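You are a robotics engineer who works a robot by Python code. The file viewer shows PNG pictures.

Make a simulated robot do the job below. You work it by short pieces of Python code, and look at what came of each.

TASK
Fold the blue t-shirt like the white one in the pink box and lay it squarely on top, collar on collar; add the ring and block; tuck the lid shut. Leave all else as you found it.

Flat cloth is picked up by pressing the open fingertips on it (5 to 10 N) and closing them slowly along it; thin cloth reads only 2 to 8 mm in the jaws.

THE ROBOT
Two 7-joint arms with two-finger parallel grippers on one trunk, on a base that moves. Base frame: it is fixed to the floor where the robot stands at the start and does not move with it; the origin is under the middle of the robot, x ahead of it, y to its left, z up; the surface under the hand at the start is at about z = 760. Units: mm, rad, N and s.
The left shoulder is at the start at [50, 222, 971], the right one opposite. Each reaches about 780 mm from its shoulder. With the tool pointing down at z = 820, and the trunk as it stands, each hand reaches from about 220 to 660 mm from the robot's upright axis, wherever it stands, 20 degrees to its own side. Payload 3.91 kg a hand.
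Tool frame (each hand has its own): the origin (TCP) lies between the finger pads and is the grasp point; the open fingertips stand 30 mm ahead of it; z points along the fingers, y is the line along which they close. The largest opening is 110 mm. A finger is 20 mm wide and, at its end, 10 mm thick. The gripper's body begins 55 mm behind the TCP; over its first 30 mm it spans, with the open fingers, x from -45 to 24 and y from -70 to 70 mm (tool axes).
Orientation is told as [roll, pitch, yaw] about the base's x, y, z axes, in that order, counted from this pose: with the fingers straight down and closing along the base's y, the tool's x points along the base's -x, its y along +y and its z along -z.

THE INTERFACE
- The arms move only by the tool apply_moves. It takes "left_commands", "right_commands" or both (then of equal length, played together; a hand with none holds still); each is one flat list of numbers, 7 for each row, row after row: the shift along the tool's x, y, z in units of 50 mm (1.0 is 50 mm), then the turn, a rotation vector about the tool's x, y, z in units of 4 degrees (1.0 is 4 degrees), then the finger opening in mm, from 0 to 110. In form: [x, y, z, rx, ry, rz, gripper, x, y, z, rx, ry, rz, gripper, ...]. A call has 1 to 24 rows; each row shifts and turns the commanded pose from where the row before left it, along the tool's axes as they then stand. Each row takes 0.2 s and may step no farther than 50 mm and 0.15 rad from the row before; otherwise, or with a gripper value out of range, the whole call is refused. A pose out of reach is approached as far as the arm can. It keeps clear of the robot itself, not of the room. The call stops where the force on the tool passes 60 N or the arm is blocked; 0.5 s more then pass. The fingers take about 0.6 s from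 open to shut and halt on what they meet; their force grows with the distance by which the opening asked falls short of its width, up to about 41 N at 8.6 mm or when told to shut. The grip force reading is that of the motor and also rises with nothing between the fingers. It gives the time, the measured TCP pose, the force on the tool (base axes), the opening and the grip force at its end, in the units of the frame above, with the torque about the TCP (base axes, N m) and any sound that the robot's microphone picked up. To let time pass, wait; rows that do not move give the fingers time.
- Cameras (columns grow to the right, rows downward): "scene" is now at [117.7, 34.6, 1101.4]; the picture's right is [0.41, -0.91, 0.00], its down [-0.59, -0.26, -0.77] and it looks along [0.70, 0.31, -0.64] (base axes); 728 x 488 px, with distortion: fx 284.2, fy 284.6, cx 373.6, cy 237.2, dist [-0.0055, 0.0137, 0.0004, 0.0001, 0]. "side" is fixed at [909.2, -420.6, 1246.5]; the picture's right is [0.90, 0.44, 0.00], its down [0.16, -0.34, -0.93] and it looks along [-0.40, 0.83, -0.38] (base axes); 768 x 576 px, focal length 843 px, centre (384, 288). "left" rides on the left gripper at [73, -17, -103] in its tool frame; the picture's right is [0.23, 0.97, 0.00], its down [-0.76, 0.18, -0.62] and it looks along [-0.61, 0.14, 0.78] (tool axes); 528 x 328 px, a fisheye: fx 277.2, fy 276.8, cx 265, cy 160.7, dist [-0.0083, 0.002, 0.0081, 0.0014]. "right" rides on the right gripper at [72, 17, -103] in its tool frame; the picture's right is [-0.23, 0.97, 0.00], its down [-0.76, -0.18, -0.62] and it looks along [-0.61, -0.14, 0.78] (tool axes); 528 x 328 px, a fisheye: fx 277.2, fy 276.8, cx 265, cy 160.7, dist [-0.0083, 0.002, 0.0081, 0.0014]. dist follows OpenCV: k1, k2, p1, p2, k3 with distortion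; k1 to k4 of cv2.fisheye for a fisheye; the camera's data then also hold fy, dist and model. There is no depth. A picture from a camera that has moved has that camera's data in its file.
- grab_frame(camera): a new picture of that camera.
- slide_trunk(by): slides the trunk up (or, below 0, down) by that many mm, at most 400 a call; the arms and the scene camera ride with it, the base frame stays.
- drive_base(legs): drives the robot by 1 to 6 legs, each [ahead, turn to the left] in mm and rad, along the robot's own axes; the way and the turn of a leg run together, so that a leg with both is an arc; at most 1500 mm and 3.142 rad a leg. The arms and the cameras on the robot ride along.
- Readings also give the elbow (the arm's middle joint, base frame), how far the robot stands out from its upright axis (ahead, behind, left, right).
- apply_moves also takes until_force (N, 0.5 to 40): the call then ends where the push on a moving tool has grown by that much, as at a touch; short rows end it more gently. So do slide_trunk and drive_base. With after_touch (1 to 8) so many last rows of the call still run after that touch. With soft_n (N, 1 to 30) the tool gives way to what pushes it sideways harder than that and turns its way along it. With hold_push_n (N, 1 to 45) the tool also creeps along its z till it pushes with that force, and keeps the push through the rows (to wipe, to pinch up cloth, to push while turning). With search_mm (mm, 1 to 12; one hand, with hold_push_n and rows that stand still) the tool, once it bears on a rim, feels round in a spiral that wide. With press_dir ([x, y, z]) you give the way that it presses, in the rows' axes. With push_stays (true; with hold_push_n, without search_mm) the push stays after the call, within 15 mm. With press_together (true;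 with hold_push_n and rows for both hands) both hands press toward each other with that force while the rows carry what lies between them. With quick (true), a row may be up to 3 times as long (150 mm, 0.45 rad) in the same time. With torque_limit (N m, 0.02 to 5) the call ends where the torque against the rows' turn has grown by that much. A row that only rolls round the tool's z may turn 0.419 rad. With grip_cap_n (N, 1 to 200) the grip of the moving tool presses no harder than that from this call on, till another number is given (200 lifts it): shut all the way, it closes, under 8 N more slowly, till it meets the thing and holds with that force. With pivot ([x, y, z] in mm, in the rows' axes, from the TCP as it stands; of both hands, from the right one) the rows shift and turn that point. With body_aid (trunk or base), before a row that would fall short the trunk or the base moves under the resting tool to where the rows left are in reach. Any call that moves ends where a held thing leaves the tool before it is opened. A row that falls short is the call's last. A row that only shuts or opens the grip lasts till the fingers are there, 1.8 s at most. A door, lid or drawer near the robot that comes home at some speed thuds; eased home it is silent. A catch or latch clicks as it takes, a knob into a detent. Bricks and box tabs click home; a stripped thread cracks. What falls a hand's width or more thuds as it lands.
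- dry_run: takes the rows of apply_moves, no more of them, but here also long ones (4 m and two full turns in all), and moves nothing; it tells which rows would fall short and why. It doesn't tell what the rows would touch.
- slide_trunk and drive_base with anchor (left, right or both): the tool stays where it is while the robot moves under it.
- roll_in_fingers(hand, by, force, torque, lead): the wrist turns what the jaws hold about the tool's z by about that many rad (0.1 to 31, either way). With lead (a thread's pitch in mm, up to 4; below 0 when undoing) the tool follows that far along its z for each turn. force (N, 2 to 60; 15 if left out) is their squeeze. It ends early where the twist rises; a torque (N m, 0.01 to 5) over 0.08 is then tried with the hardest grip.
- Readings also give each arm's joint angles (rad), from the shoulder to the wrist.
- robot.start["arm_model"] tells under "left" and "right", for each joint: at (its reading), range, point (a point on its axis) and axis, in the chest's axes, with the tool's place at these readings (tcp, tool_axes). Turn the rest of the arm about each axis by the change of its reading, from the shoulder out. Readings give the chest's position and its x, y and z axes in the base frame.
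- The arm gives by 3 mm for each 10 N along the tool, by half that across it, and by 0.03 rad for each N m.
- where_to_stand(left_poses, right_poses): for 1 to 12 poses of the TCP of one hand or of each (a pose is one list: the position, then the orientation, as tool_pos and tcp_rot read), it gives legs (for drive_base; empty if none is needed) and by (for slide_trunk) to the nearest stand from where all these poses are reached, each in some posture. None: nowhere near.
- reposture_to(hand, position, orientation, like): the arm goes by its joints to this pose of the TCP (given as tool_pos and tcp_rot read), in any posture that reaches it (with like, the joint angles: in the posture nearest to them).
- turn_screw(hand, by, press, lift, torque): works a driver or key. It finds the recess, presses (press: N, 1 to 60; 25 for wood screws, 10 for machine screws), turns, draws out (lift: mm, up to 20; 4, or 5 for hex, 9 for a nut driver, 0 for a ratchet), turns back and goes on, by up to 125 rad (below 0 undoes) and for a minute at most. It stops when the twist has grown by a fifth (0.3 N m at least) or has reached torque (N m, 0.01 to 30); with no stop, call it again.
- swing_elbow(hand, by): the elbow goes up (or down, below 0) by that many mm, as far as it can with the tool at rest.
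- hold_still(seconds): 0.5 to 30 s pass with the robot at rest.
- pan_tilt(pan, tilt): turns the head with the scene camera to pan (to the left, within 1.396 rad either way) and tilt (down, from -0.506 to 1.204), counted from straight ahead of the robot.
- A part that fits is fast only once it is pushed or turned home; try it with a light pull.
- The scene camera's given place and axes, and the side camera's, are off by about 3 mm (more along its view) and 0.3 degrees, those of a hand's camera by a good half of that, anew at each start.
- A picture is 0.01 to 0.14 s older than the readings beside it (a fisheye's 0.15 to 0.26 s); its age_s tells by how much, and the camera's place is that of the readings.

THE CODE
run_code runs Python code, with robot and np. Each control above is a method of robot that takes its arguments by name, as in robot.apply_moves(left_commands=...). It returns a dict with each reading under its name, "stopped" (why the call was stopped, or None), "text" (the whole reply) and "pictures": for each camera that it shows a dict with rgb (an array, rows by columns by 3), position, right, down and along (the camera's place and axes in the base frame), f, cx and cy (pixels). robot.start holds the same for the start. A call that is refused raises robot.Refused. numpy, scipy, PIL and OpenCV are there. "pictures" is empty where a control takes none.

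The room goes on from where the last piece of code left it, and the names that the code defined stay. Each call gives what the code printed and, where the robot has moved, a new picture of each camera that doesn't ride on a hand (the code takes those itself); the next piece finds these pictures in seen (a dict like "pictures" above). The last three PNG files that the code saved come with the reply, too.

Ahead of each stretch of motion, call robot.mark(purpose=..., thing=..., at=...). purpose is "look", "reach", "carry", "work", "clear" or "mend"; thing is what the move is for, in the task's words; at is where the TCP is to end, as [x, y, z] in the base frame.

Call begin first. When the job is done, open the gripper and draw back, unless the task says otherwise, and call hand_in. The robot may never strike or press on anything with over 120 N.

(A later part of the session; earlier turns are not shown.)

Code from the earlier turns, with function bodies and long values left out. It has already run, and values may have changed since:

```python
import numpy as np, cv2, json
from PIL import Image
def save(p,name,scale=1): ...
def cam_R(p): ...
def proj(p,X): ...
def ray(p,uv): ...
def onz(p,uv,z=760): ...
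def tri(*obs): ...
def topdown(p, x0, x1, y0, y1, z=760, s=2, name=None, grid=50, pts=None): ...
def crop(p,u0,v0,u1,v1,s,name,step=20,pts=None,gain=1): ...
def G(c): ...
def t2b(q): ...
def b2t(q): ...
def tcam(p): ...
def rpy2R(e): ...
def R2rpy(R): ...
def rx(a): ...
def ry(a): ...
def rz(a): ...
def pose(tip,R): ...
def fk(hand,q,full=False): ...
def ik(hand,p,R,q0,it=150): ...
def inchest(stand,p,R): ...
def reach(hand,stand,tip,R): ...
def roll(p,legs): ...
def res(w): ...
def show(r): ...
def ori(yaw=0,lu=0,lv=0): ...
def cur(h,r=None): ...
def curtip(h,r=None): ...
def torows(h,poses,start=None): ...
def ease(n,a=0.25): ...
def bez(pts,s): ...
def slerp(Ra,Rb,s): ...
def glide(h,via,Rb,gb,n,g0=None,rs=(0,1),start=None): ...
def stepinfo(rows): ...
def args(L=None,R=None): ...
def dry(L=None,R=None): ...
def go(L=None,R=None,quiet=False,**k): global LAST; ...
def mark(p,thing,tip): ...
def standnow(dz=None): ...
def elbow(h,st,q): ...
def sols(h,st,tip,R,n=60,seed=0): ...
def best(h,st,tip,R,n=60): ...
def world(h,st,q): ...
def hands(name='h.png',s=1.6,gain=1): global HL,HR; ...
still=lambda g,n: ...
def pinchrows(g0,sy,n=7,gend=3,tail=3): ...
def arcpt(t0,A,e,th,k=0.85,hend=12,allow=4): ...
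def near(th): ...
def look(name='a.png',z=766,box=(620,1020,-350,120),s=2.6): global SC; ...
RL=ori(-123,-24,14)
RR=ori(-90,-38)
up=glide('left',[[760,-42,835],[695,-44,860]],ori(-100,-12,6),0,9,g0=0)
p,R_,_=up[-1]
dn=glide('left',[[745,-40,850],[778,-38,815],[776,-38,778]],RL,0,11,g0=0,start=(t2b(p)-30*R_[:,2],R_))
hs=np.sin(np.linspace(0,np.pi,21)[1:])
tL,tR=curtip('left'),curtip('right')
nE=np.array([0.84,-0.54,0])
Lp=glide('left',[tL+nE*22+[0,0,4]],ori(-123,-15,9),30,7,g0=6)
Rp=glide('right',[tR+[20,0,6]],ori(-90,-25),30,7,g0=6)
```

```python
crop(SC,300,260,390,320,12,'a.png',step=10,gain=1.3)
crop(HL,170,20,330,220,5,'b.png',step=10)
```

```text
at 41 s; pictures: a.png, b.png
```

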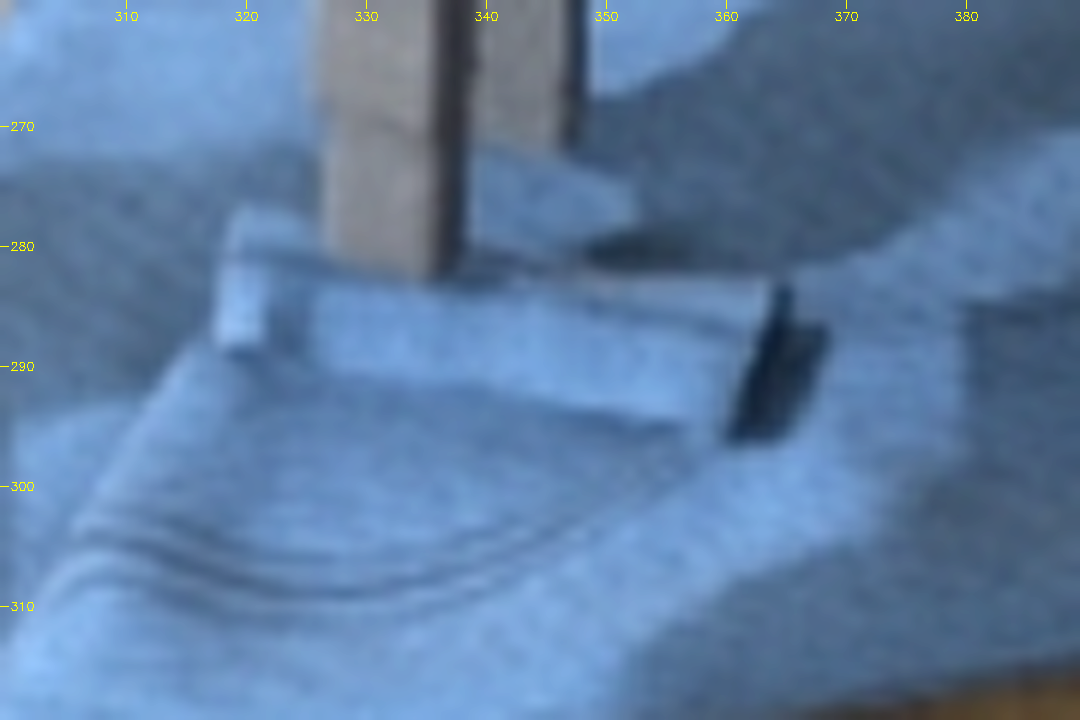

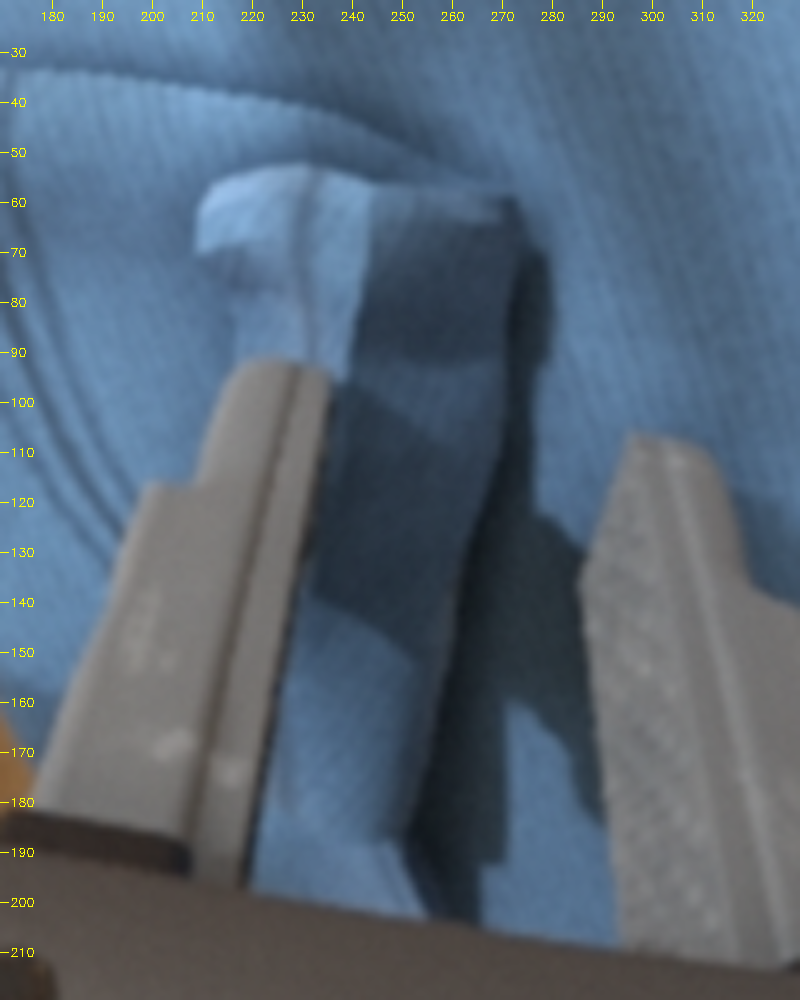

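```python
fe=onz(tcam(SC),[(340,291.5),(320,288),(359,295)],769);print(fe)
tL,tR=curtip('left'),curtip('right')
nE=np.array([0.9,-0.43,0]);yawE=-90-25.5
c0=fe[0]-nE*9+nE*35;c0[2]=769.5
mark("work","blue t-shirt",c0+nE*75)
RV=ori(yawE)
a=glide('left',[tL+[0,0,14],c0+[0,0,26],c0],RV,70,8,g0=30)
st_=(t2b(c0)-30*RV[:,2],RV)
c1=c0+nE*40+[0,0,-1.5]
b=glide('left',[c1],RV,70,8,g0=70,start=st_)
Rp=glide('right',[tR+[10,0,25],[886,-287,815],[886,-287,783]],ori(-90),30,16)
dry(a+b,Rp);go(a+b,Rp);hands();look()
```

```text
[[770.6 -52.1 769. ]
 [786.1 -16.5 769. ]
 [755.9 -85.2 769. ]]
{'left_commands': (np.float64(6.7), np.float64(0.055)), 'right_commands': (np.float64(11.0), np.float64(0.037))}
every row is in reach
t 45.1 stopped None
left tip [829.3 -80.7 768. ] z [0.0, 0.0, -1.0] y [0.9, -0.44, -0.0] F [-0.6  1.2  1.5] gap 70.2 gf 0.5 elb [ 658.1  149.1 1021. ]
right tip [ 886.2 -286.9  783.3] z [-0.0, -0.0, -1.0] y [1.0, -0.0, 0.0] F [-2.3 -0.8  2.4] gap 30.3 gf 0.0 elb [ 628.7 -392.4 1080. ]
stand [316.5 -31. ] 0.01 chest z 1061.7
at 46 s; pictures: scene, side, h.png, a.png
```

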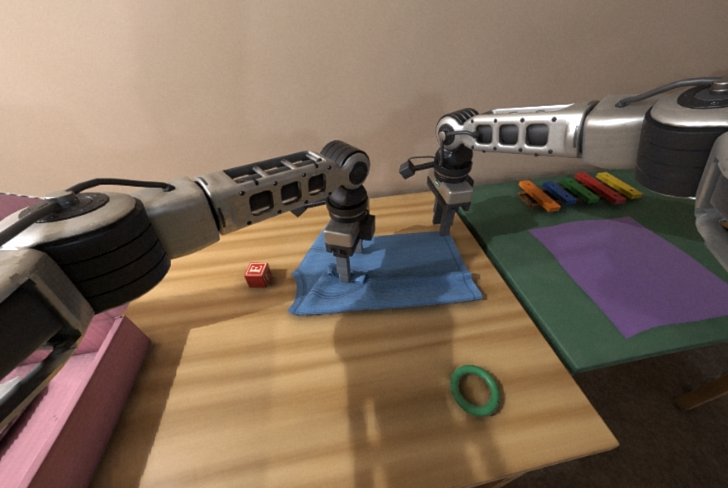

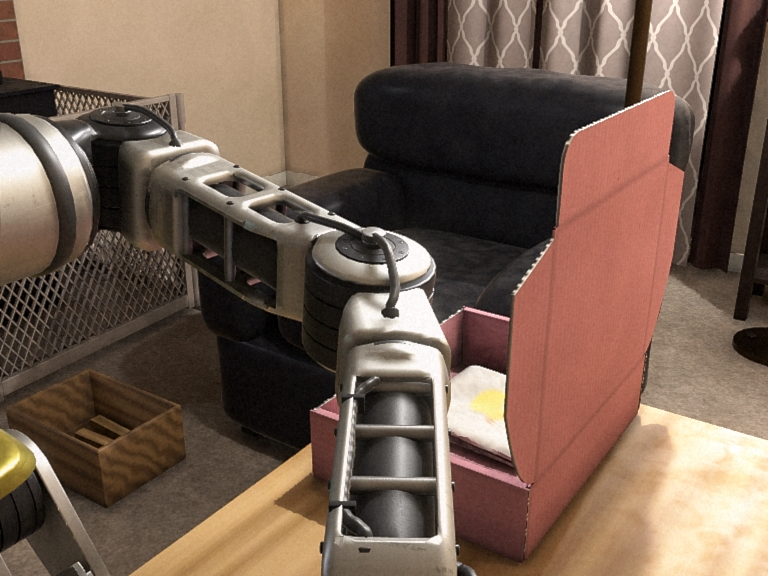

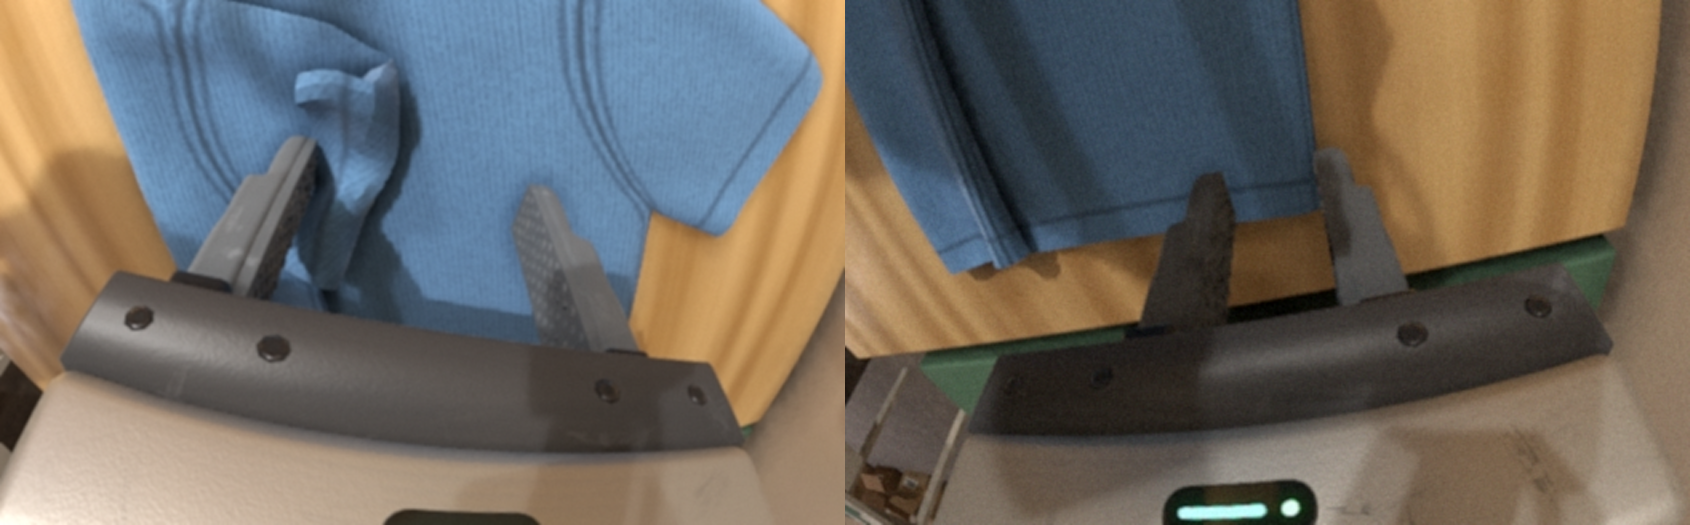

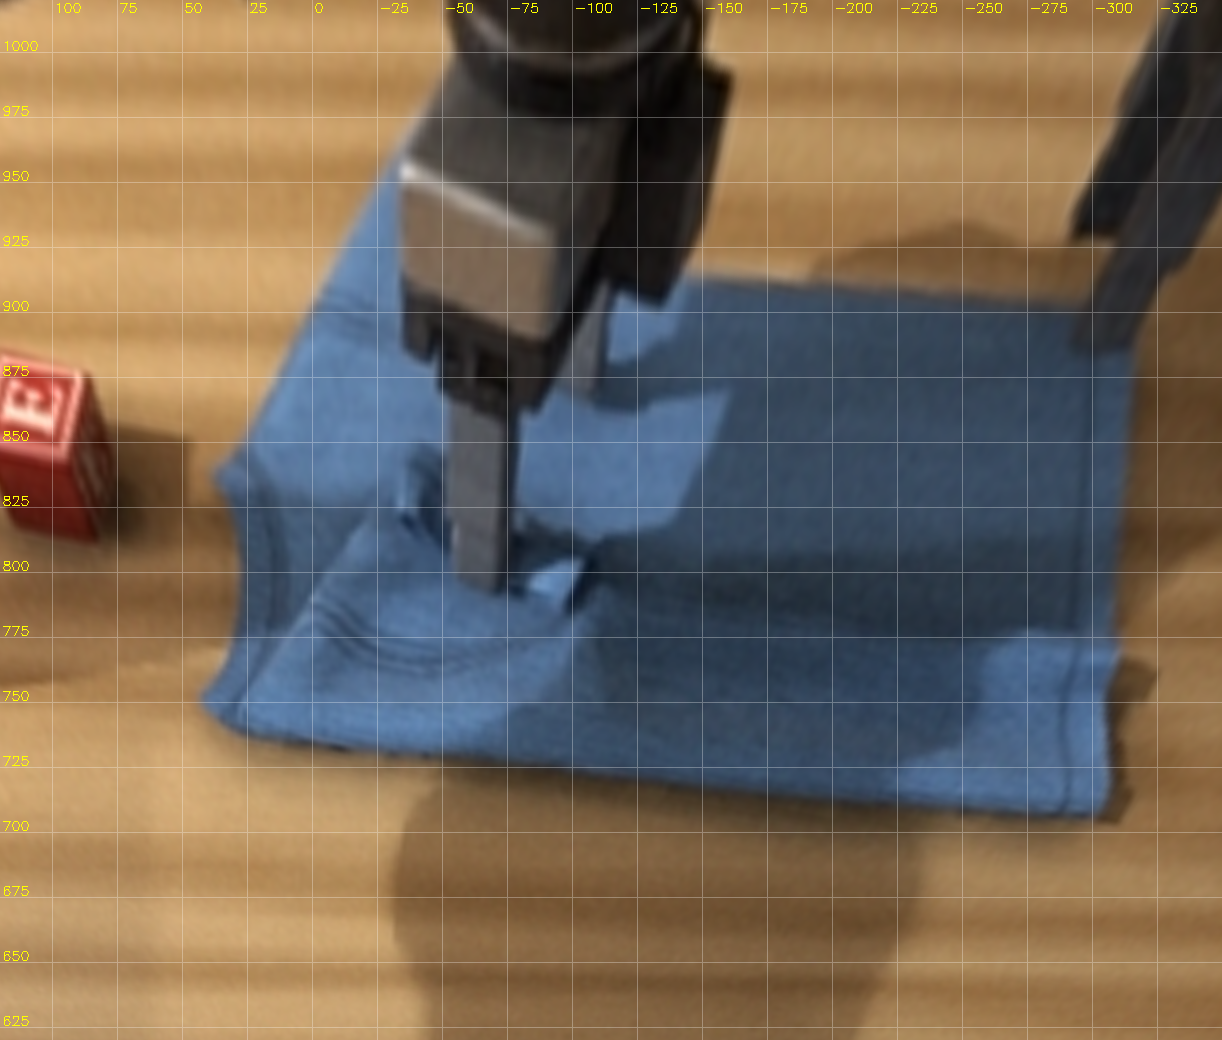

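```python
tL=curtip('left')
c0=tL-nE*52;c0[2]=767
RV=ori(yawE,3.6,-1.7)
mark("mend","blue t-shirt",c0)
a=glide('left',[tL+[0,0,30],c0+[0,0,40],c0],RV,0,10,g0=70)
a=[(p,R_,g) for (p,R_,_),g in zip(a,[70,70,60,45,30,15,3,0,0,0])]
go(a,quiet=True)
LAST=robot.apply_moves(left_commands=still(0,5),hold_push_n=6);show(LAST)
rows=[]
for i in range(1,11): rows+=[0,4/50,0,0,0,0,8*i]
LAST=robot.apply_moves(left_commands=rows,hold_push_n=5);show(LAST);hands();look()
```

```text
t 49.0 stopped None
left tip [782.7 -58.3 764.3] z [0.07, -0.03, -1.0] y [0.9, -0.43, 0.07] F [-0.4  1.7  5.6] gap 0.0 gf 31.7 elb [ 660.6  213.2 1022. ]
right tip [ 885.9 -286.9  783.5] z [-0.0, -0.0, -1.0] y [1.0, -0.0, 0.0] F [-2.2 -0.6  1.9] gap 30.3 gf 0.1 elb [ 628.7 -392.4 1080. ]
stand [316.4 -31. ] 0.01 chest z 1061.3
t 51.4 stopped None
left tip [818.3 -75.1 767. ] z [0.06, -0.02, -1.0] y [0.9, -0.43, 0.06] F [-2.6  2.2  3.8] gap 80.1 gf 0.1 elb [ 660.8  177.8 1021. ]
right tip [ 886.  -286.9  783.5] z [-0.0, -0.0, -1.0] y [1.0, -0.0, 0.0] F [-2.3 -0.8  2.1] gap 30.3 gf 0.1 elb [ 628.7 -392.4 1080. ]
stand [316.4 -31. ] 0.01 chest z 1061.2
at 51 s; pictures: scene, side, h.png, a.png
```

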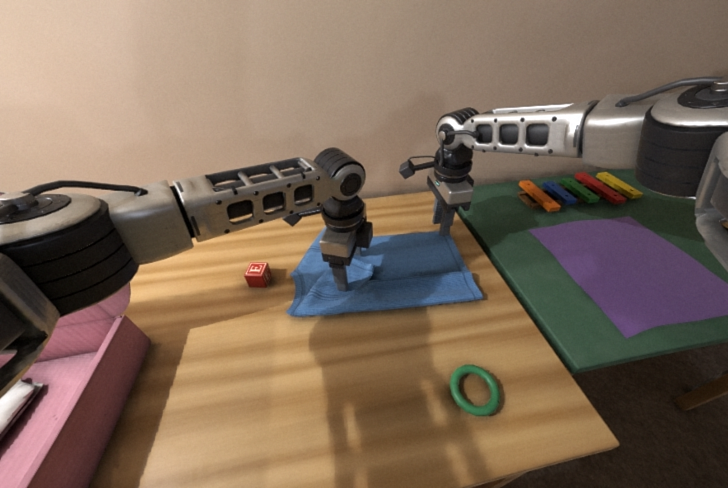

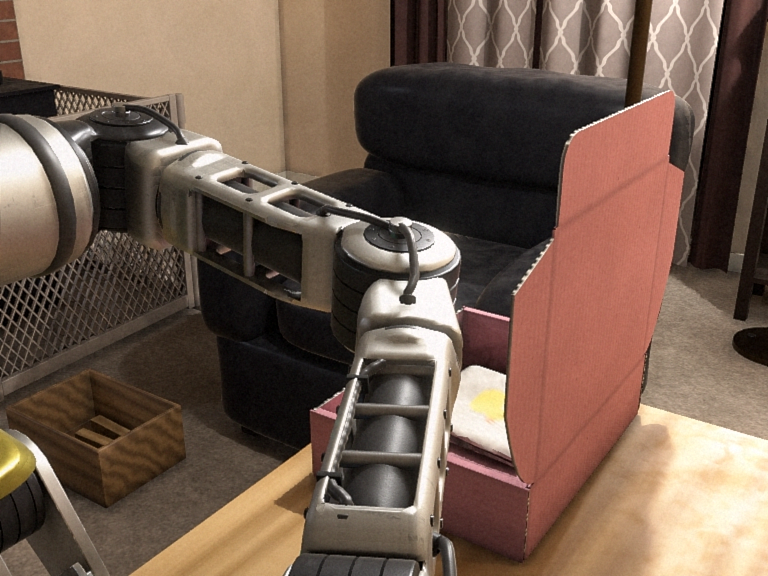

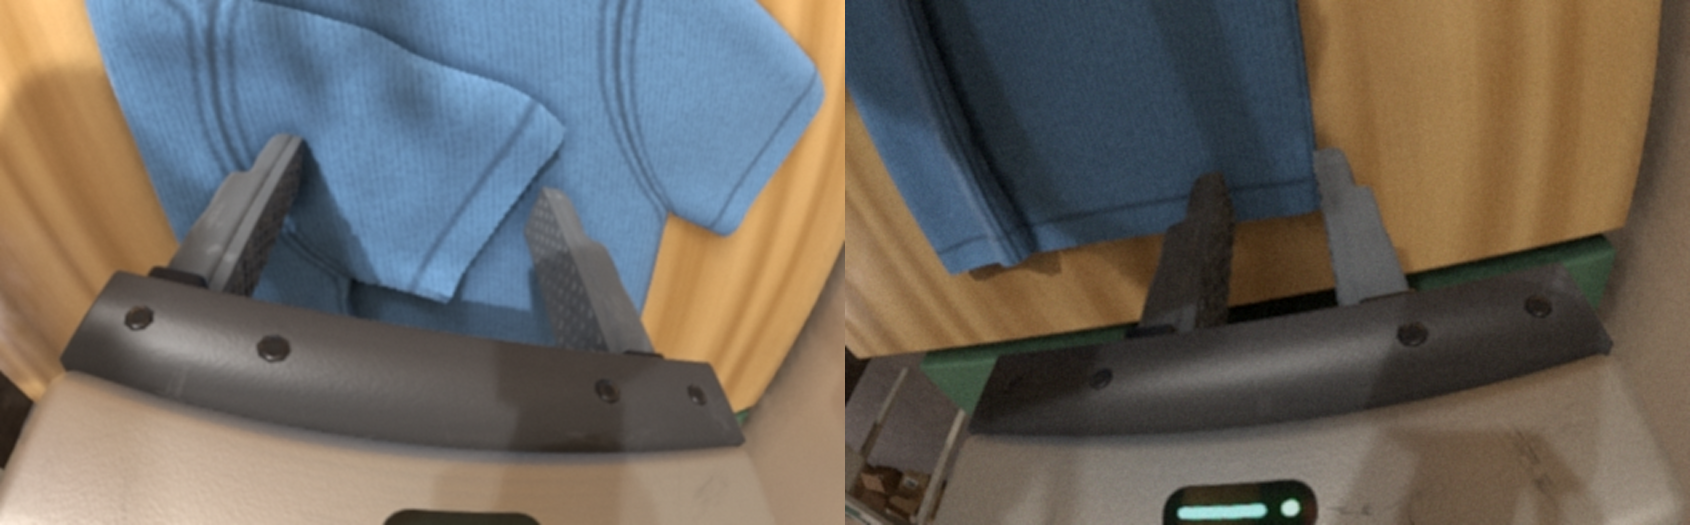

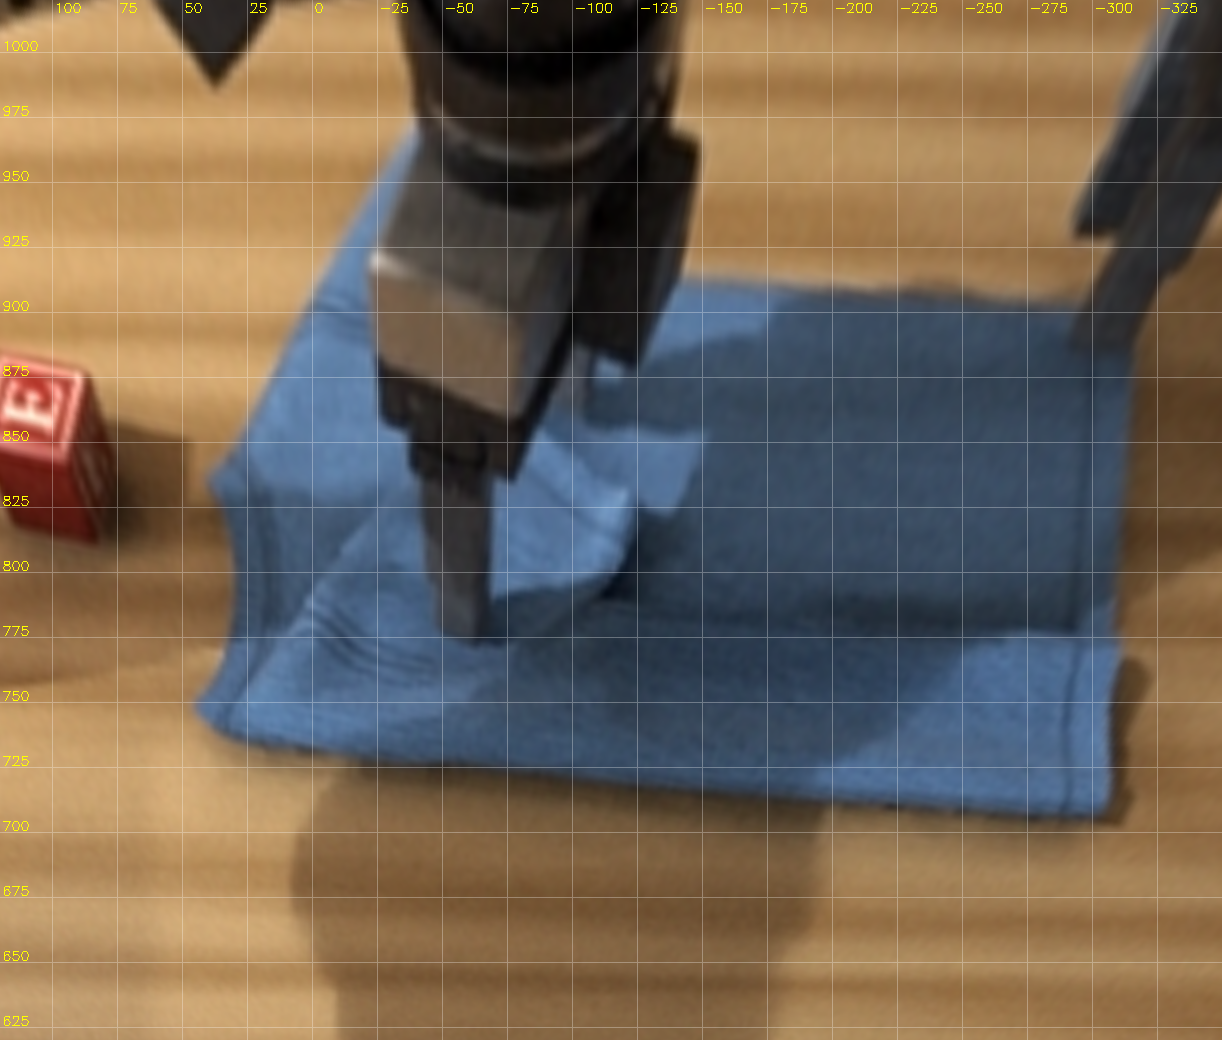

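```python
tL=curtip('left');pin=tL-nE*45
n2=rz(17)@nE
tgt=pin+[-112,12,0]+n2*45
mark("work","blue t-shirt",tgt)
Lp=glide('left',[tgt],ori(yawE+17,3.9,-0.6),80,13,g0=80)
dry(Lp);go(Lp,hold_push_n=4);hands();look(box=(540,940,-350,120))
```

```text
{'left_commands': (np.float64(11.4), np.float64(0.03))}
every row is in reach
t 54.4 stopped None
left tip [711.5 -50.7 766.9] z [0.06, -0.02, -1.0] y [0.99, -0.15, 0.06] F [ 0.3 -0.2  5.5] gap 79.7 gf 0.1 elb [ 655.7  237.7 1013. ]
right tip [ 886.  -287.   783.4] z [-0.0, -0.0, -1.0] y [1.0, -0.0, 0.0] F [-2.2 -0.5  2. ] gap 30.3 gf 0.1 elb [ 628.7 -392.4 1080. ]
stand [316.4 -31. ] 0.01 chest z 1061.2
at 54 s; pictures: scene, side, h.png, a.png
```

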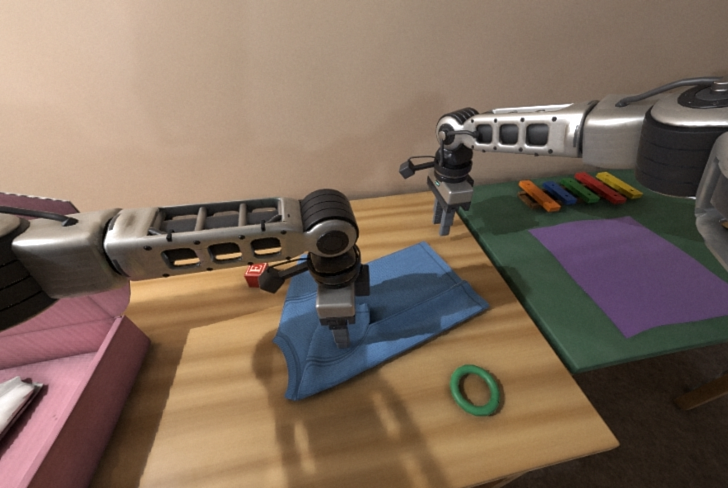

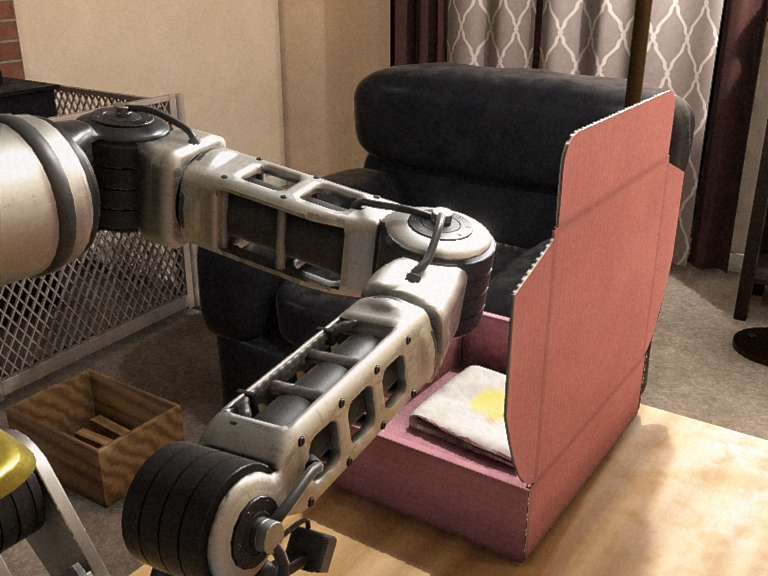

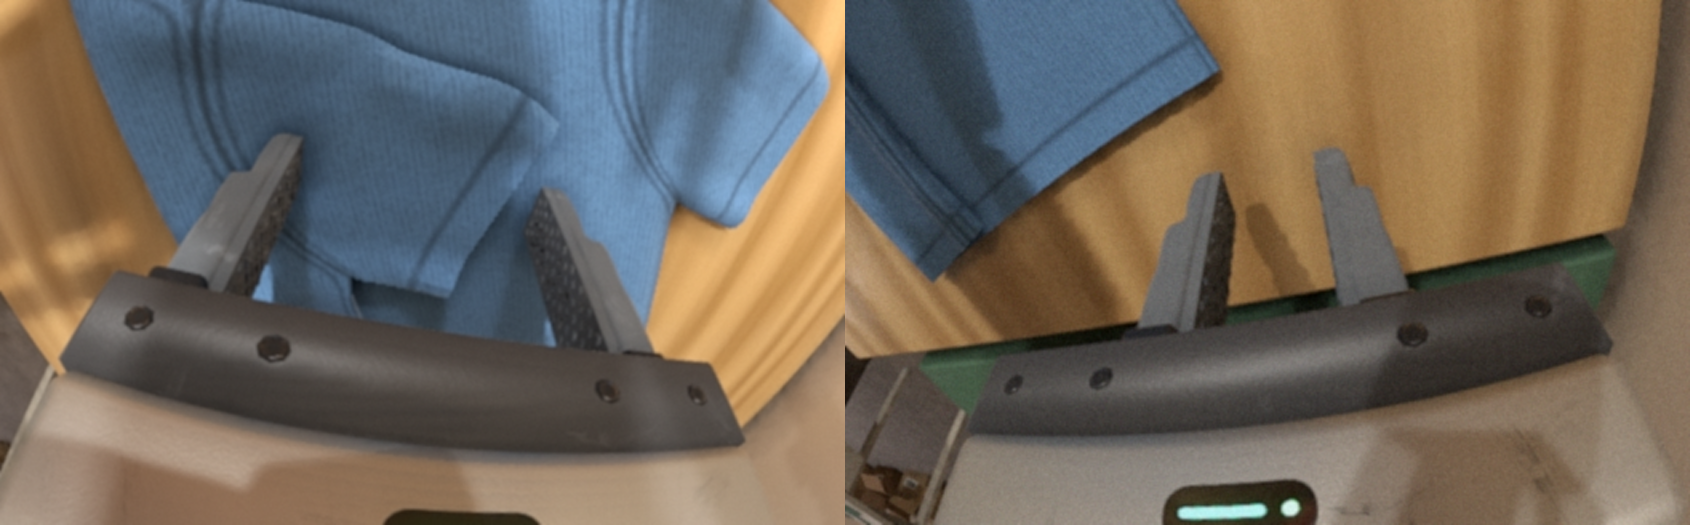

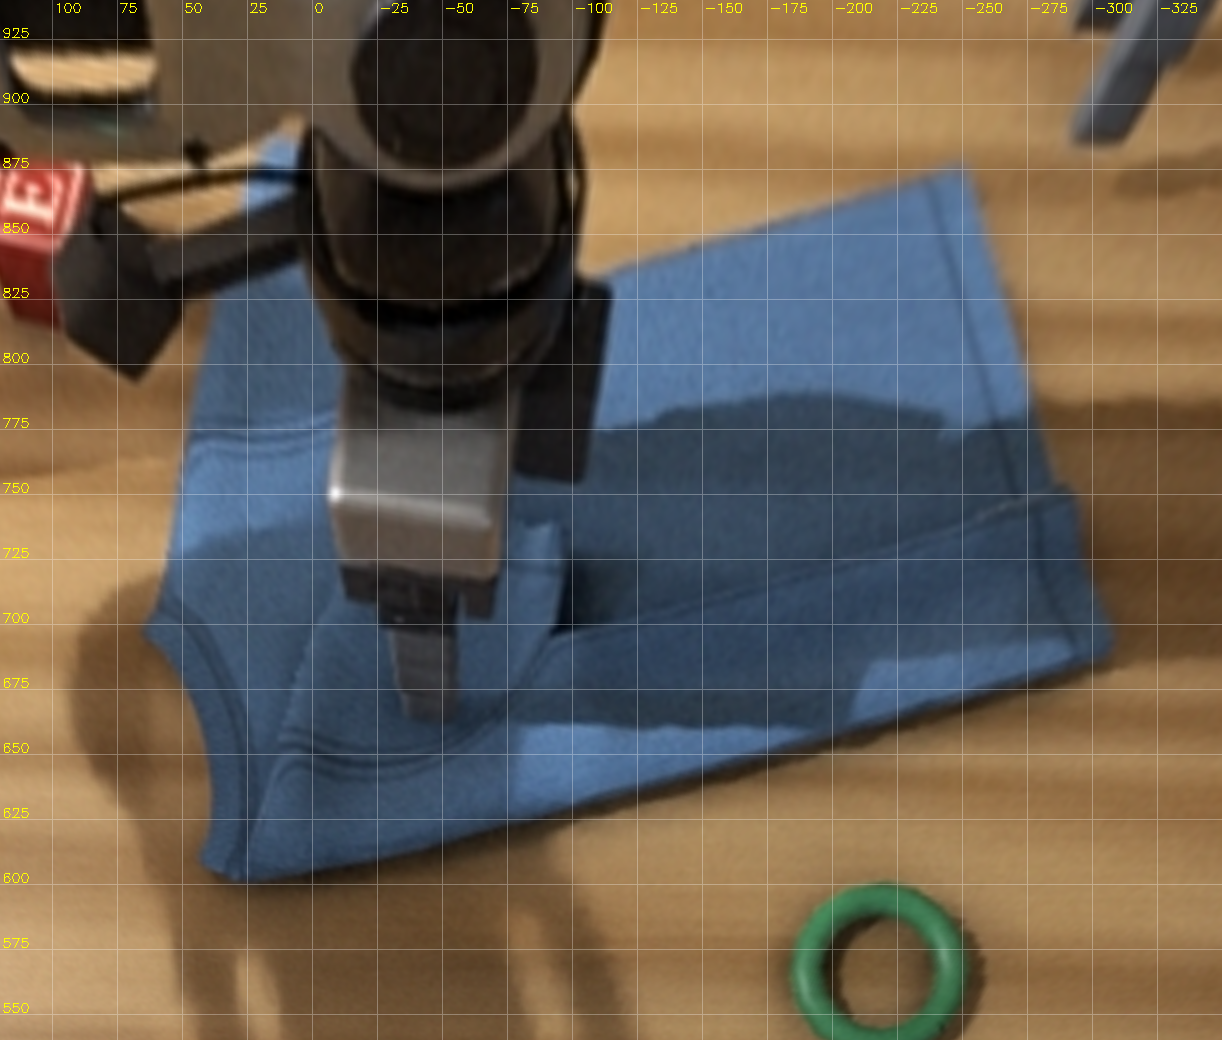

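```python
cuff=onz(tcam(HL),[(517,47),(456,141.5),(421,127),(348.5,78)],763.5);print(cuff)
hem=onz(tcam(HR),[((1221-845)/1.6,72/1.6),((1172-845)/1.6,0),((985-845)/1.6,237/1.6)],763.5);print(hem)
ec=cuff[1]-cuff[0];ec/=np.linalg.norm(ec);nC=np.array([-ec[1],ec[0],0]);print('cuff normal',nC,np.degrees(np.arctan2(nC[1],nC[0])))
aS=15.5;nB=rz(aS)@[1,0,0];eB=rz(aS)@[0,-1,0]
gL=cuff[0]+ec*34-nC*(12+4);gR=hem[0]-eB*15-nB*(13+4)
yL=-90+np.degrees(np.arctan2(nC[1],nC[0]));yR=-90+aS
print(gL,gR,yL)
tL,tR=curtip('left'),curtip('right')
mark("reach","blue t-shirt",gL)
Lp=glide('left',[tL+[0,0,60],[gL[0],gL[1],830],[gL[0],gL[1],780]],ori(yL),24,12)
Rp=glide('right',[[gR[0],gR[1],790],[gR[0],gR[1],780]],ori(yR),26,12)
dry(Lp,Rp);go(Lp,Rp);hands()
a=topdown(tcam(HL),760,920,-90,70,z=763.5,s=4,grid=20,pts=[gL,gL+nC*12]);b=topdown(tcam(HR),780,940,-310,-150,z=763.5,s=4,grid=20,pts=[gR,gR+nB*13])
Image.fromarray(np.hstack([a,b])).save('a.png')
look('b.png',box=(540,940,-350,120),z=764)
```

```text
[[881.6  22.2 763.5]
 [859.2 -62.  763.5]
 [818.1 -52.6 763.5]
 [755.8 -25.2 763.5]]
[[ 877.3 -249.2  763.5]
 [ 868.3 -219.2  763.5]
 [ 739.5 -288.9  763.5]]
cuff normal [ 1.  -0.3  0. ] -14.89268427047563
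[857.4  -6.5 763.5] [ 856.9 -239.3  763.5] -104.89268427047563
{'left_commands': (np.float64(21.3), np.float64(0.014)), 'right_commands': (np.float64(6.5), np.float64(0.03))}
every row is in reach
t 57.3 stopped None
left tip [857.1  -6.6 778.7] z [0.01, 0.0, -1.0] y [0.97, -0.26, 0.01] F [-0.3  0.5  1. ] gap 23.6 gf 0.1 elb [ 661.7  205.3 1025. ]
right tip [ 856.7 -239.6  780.2] z [0.01, -0.0, -1.0] y [0.96, 0.27, 0.0] F [-0.9 -0.  -1. ] gap 27.2 gf 0.1 elb [ 627.1 -394.7 1085. ]
stand [316.4 -31. ] 0.01 chest z 1060.1
at 57 s; pictures: scene, side, h.png, a.png, b.png
```

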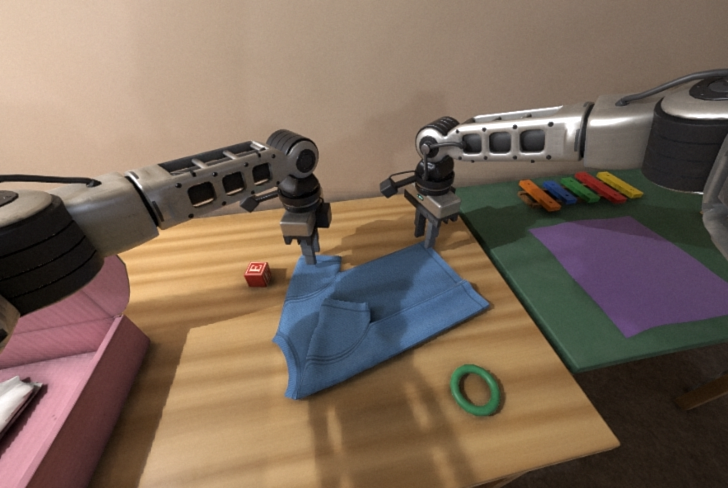

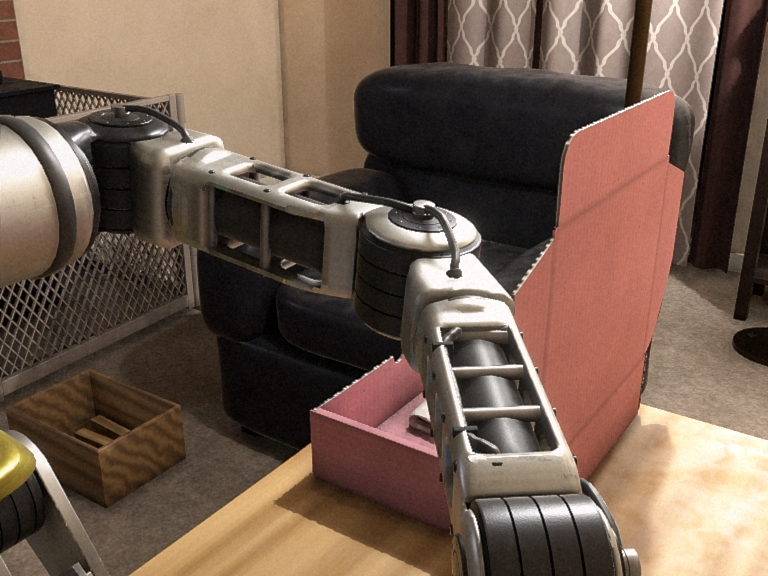

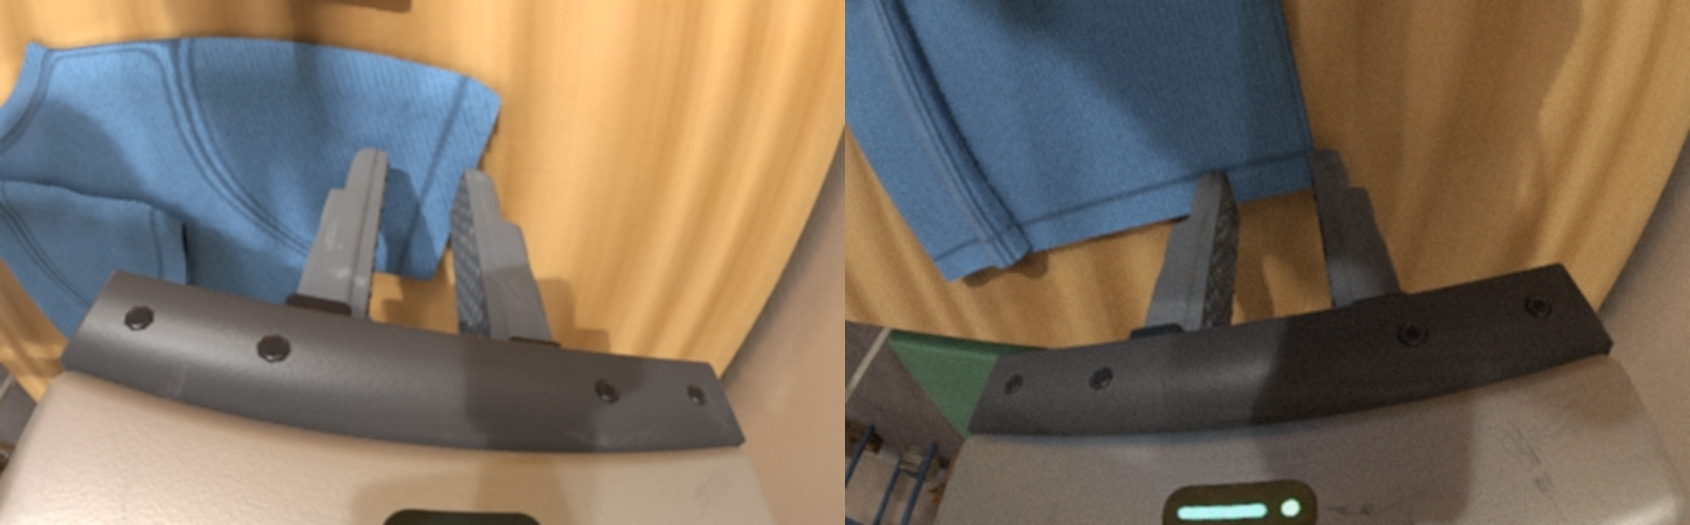

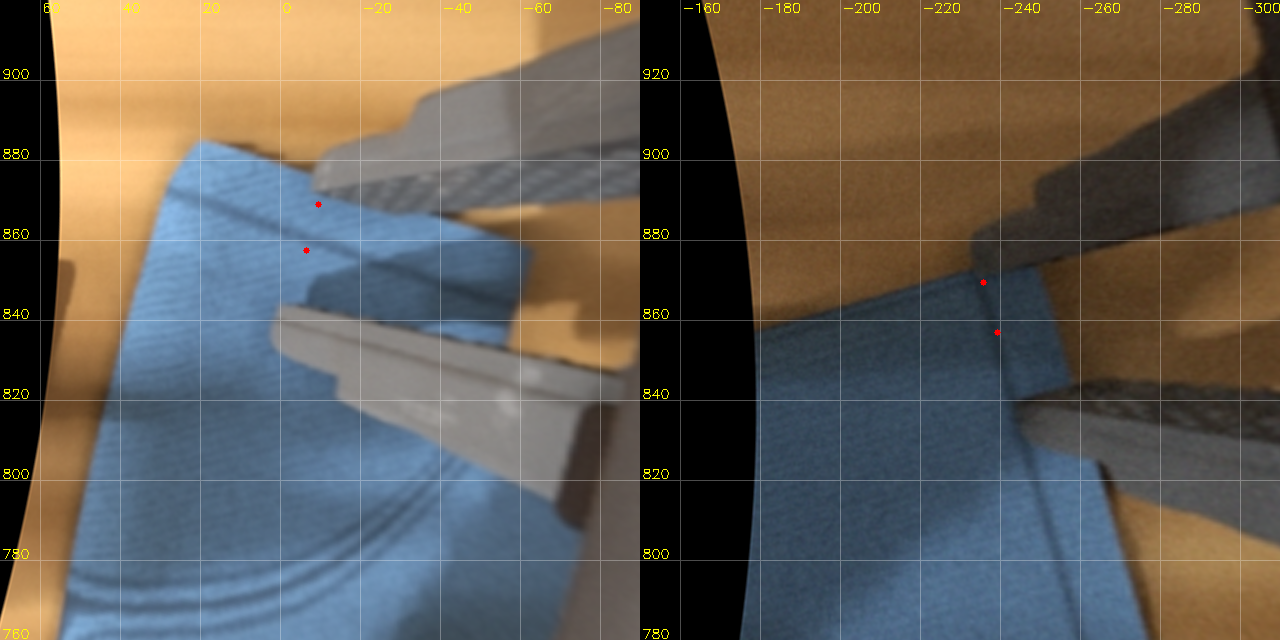

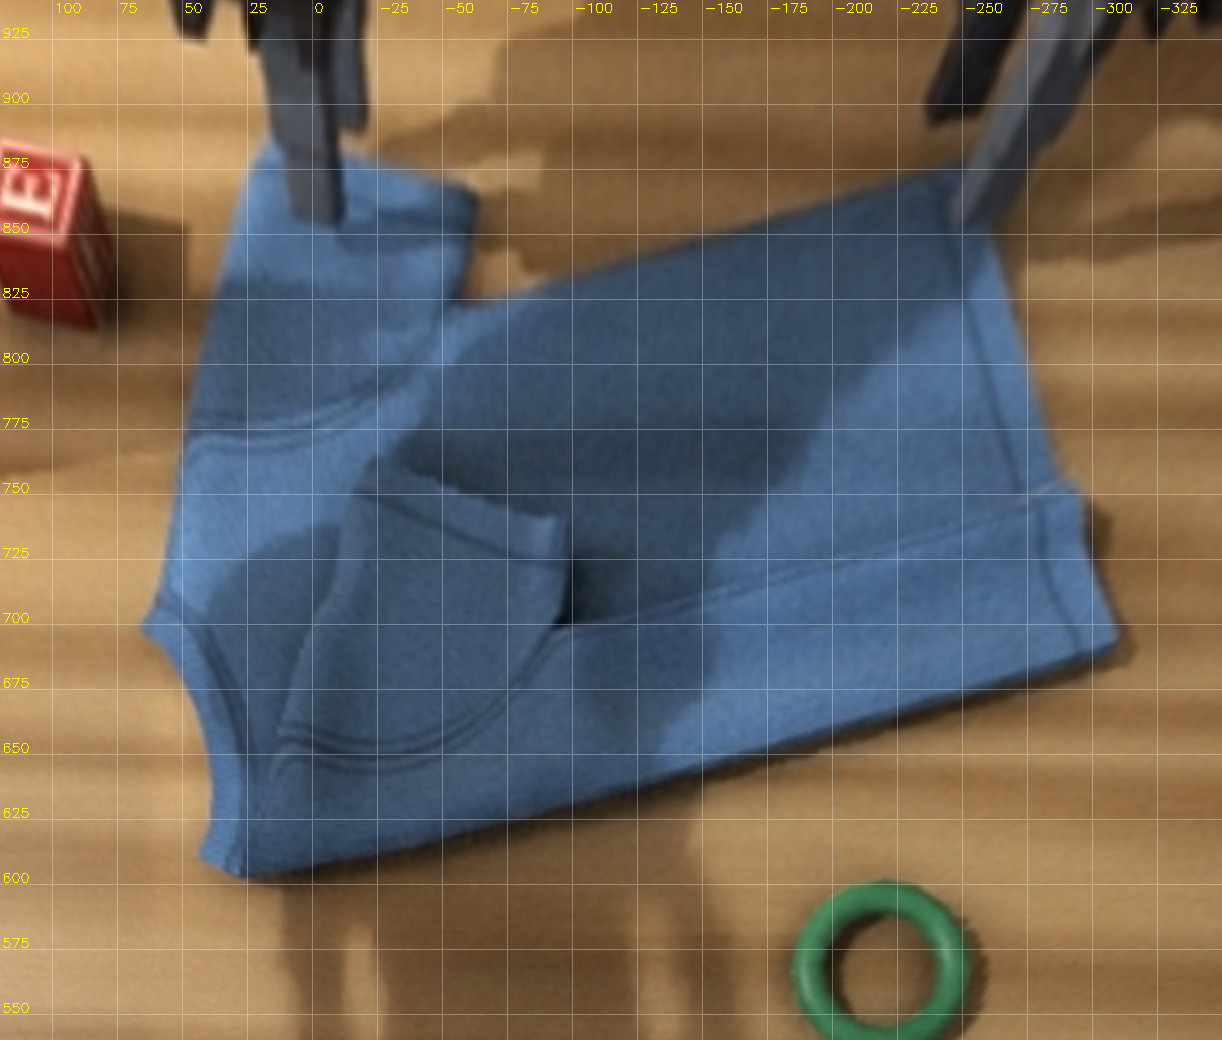

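```python
gL=gL+nC*2
go(glide('left',[[gL[0],gL[1],763.5]],ori(yL),24,4),glide('right',[[gR[0],gR[1],763.5]],ori(yR),27,4),quiet=True)
LAST=robot.apply_moves(left_commands=still(24,6),right_commands=still(27,6),hold_push_n=8);show(LAST)
if min(LAST['left_wrist_force'][2],LAST['right_wrist_force'][2])>4.5:
    LAST=robot.apply_moves(left_commands=pinchrows(24,-1,6),right_commands=pinchrows(27,-1,6),hold_push_n=7);show(LAST)
hands()
```

```text
t 59.7 stopped None
left tip [858.8  -6.9 762.2] z [0.0, 0.0, -1.0] y [0.97, -0.26, 0.0] F [-0.7  0.2  7.6] gap 23.6 gf 0.2 elb [ 660.7  199.  1016. ]
right tip [ 856.9 -239.2  761.8] z [-0.0, -0.0, -1.0] y [0.96, 0.27, -0.0] F [-1.7 -1.9  8.1] gap 27.2 gf 0.0 elb [ 630.4 -390.1 1074. ]
stand [316.4 -31. ] 0.01 chest z 1060.2
t 61.7 stopped None
left tip [849.7  -4.9 762.2] z [0.0, -0.0, -1.0] y [0.97, -0.26, 0.0] F [ 1.4 -1.1  7.6] gap 3.7 gf 12.3 elb [ 659.9  211.  1015. ]
right tip [ 847.6 -241.2  762.1] z [0.01, 0.0, -1.0] y [0.96, 0.27, 0.01] F [ 0.9 -0.9  6.6] gap 3.6 gf 7.3 elb [ 624.8 -400.1 1077. ]
stand [316.5 -31. ] 0.01 chest z 1060.1
at 62 s; pictures: scene, side, h.png
```

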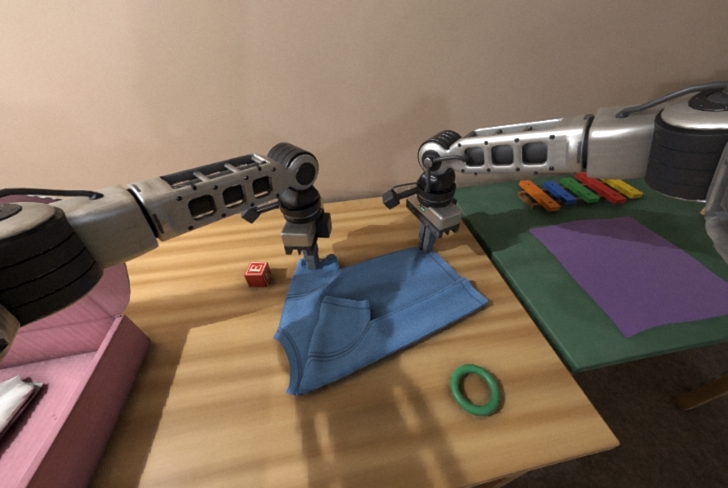

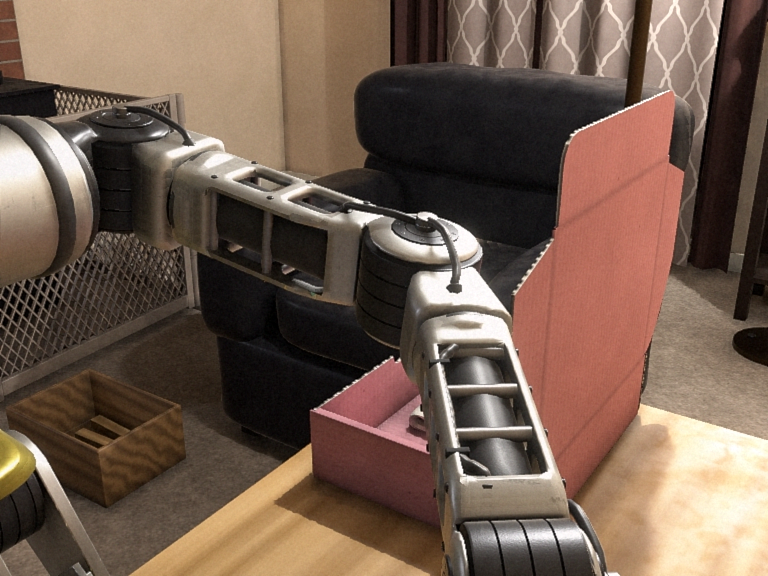

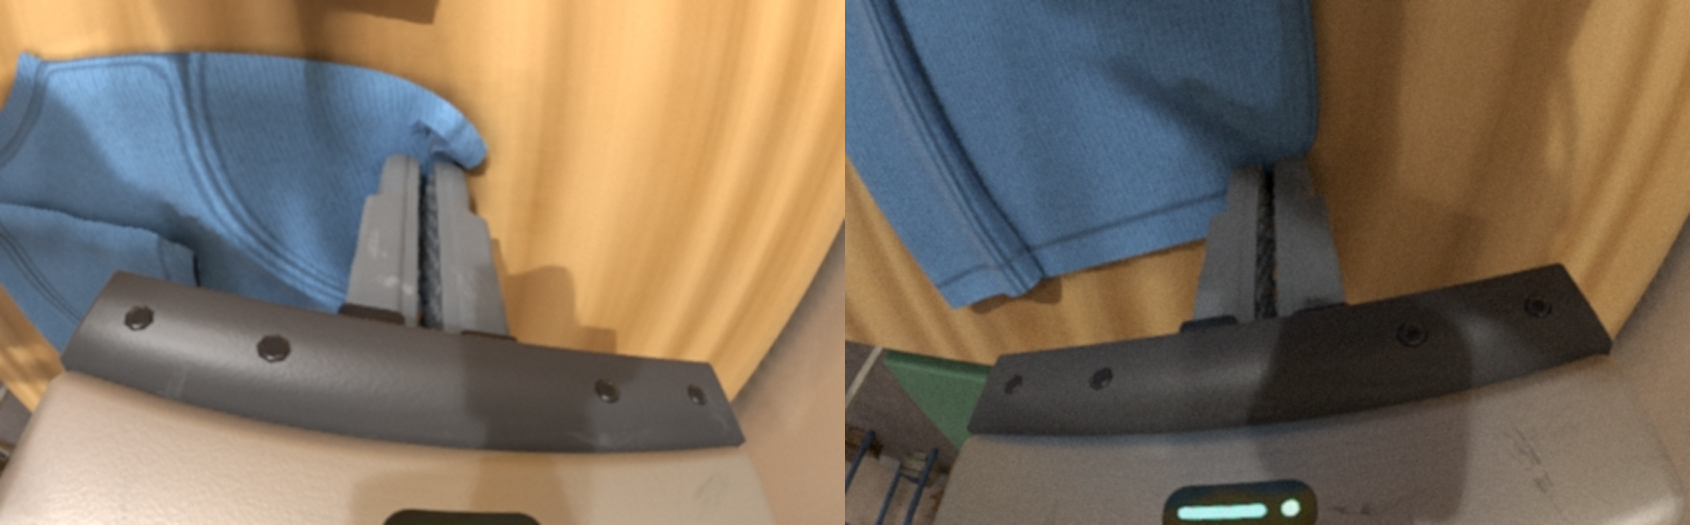

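```python
def shirtcam(p,O,a):
    q=tcam(p);M=rz(a);q=dict(q)
    q['position']=(q['position']-np.array([O[0],O[1],0]))@M
    for k in['right','down','along']:q[k]=q[k]@M
    return q
OS=np.array([661,55,0]);aS=15.0
def slook(name='a.png',z=764,box=(-100,240,-400,40),s=3):
    global SC
    SC=G('scene');topdown(shirtcam(SC,OS,aS),*box,z=z,s=s,grid=20,name=name)
def s2t(q): return rz(aS)@np.array(q,float)+OS
def t2s(q): return (np.array(q,float)-OS)@rz(aS)
slook();print(t2s(curtip('left')),t2s(curtip('right')))
```

```text
[ 166.8 -106.7  762.2] [ 103.5 -334.4  762.1]
at 62 s; pictures: a.png
```

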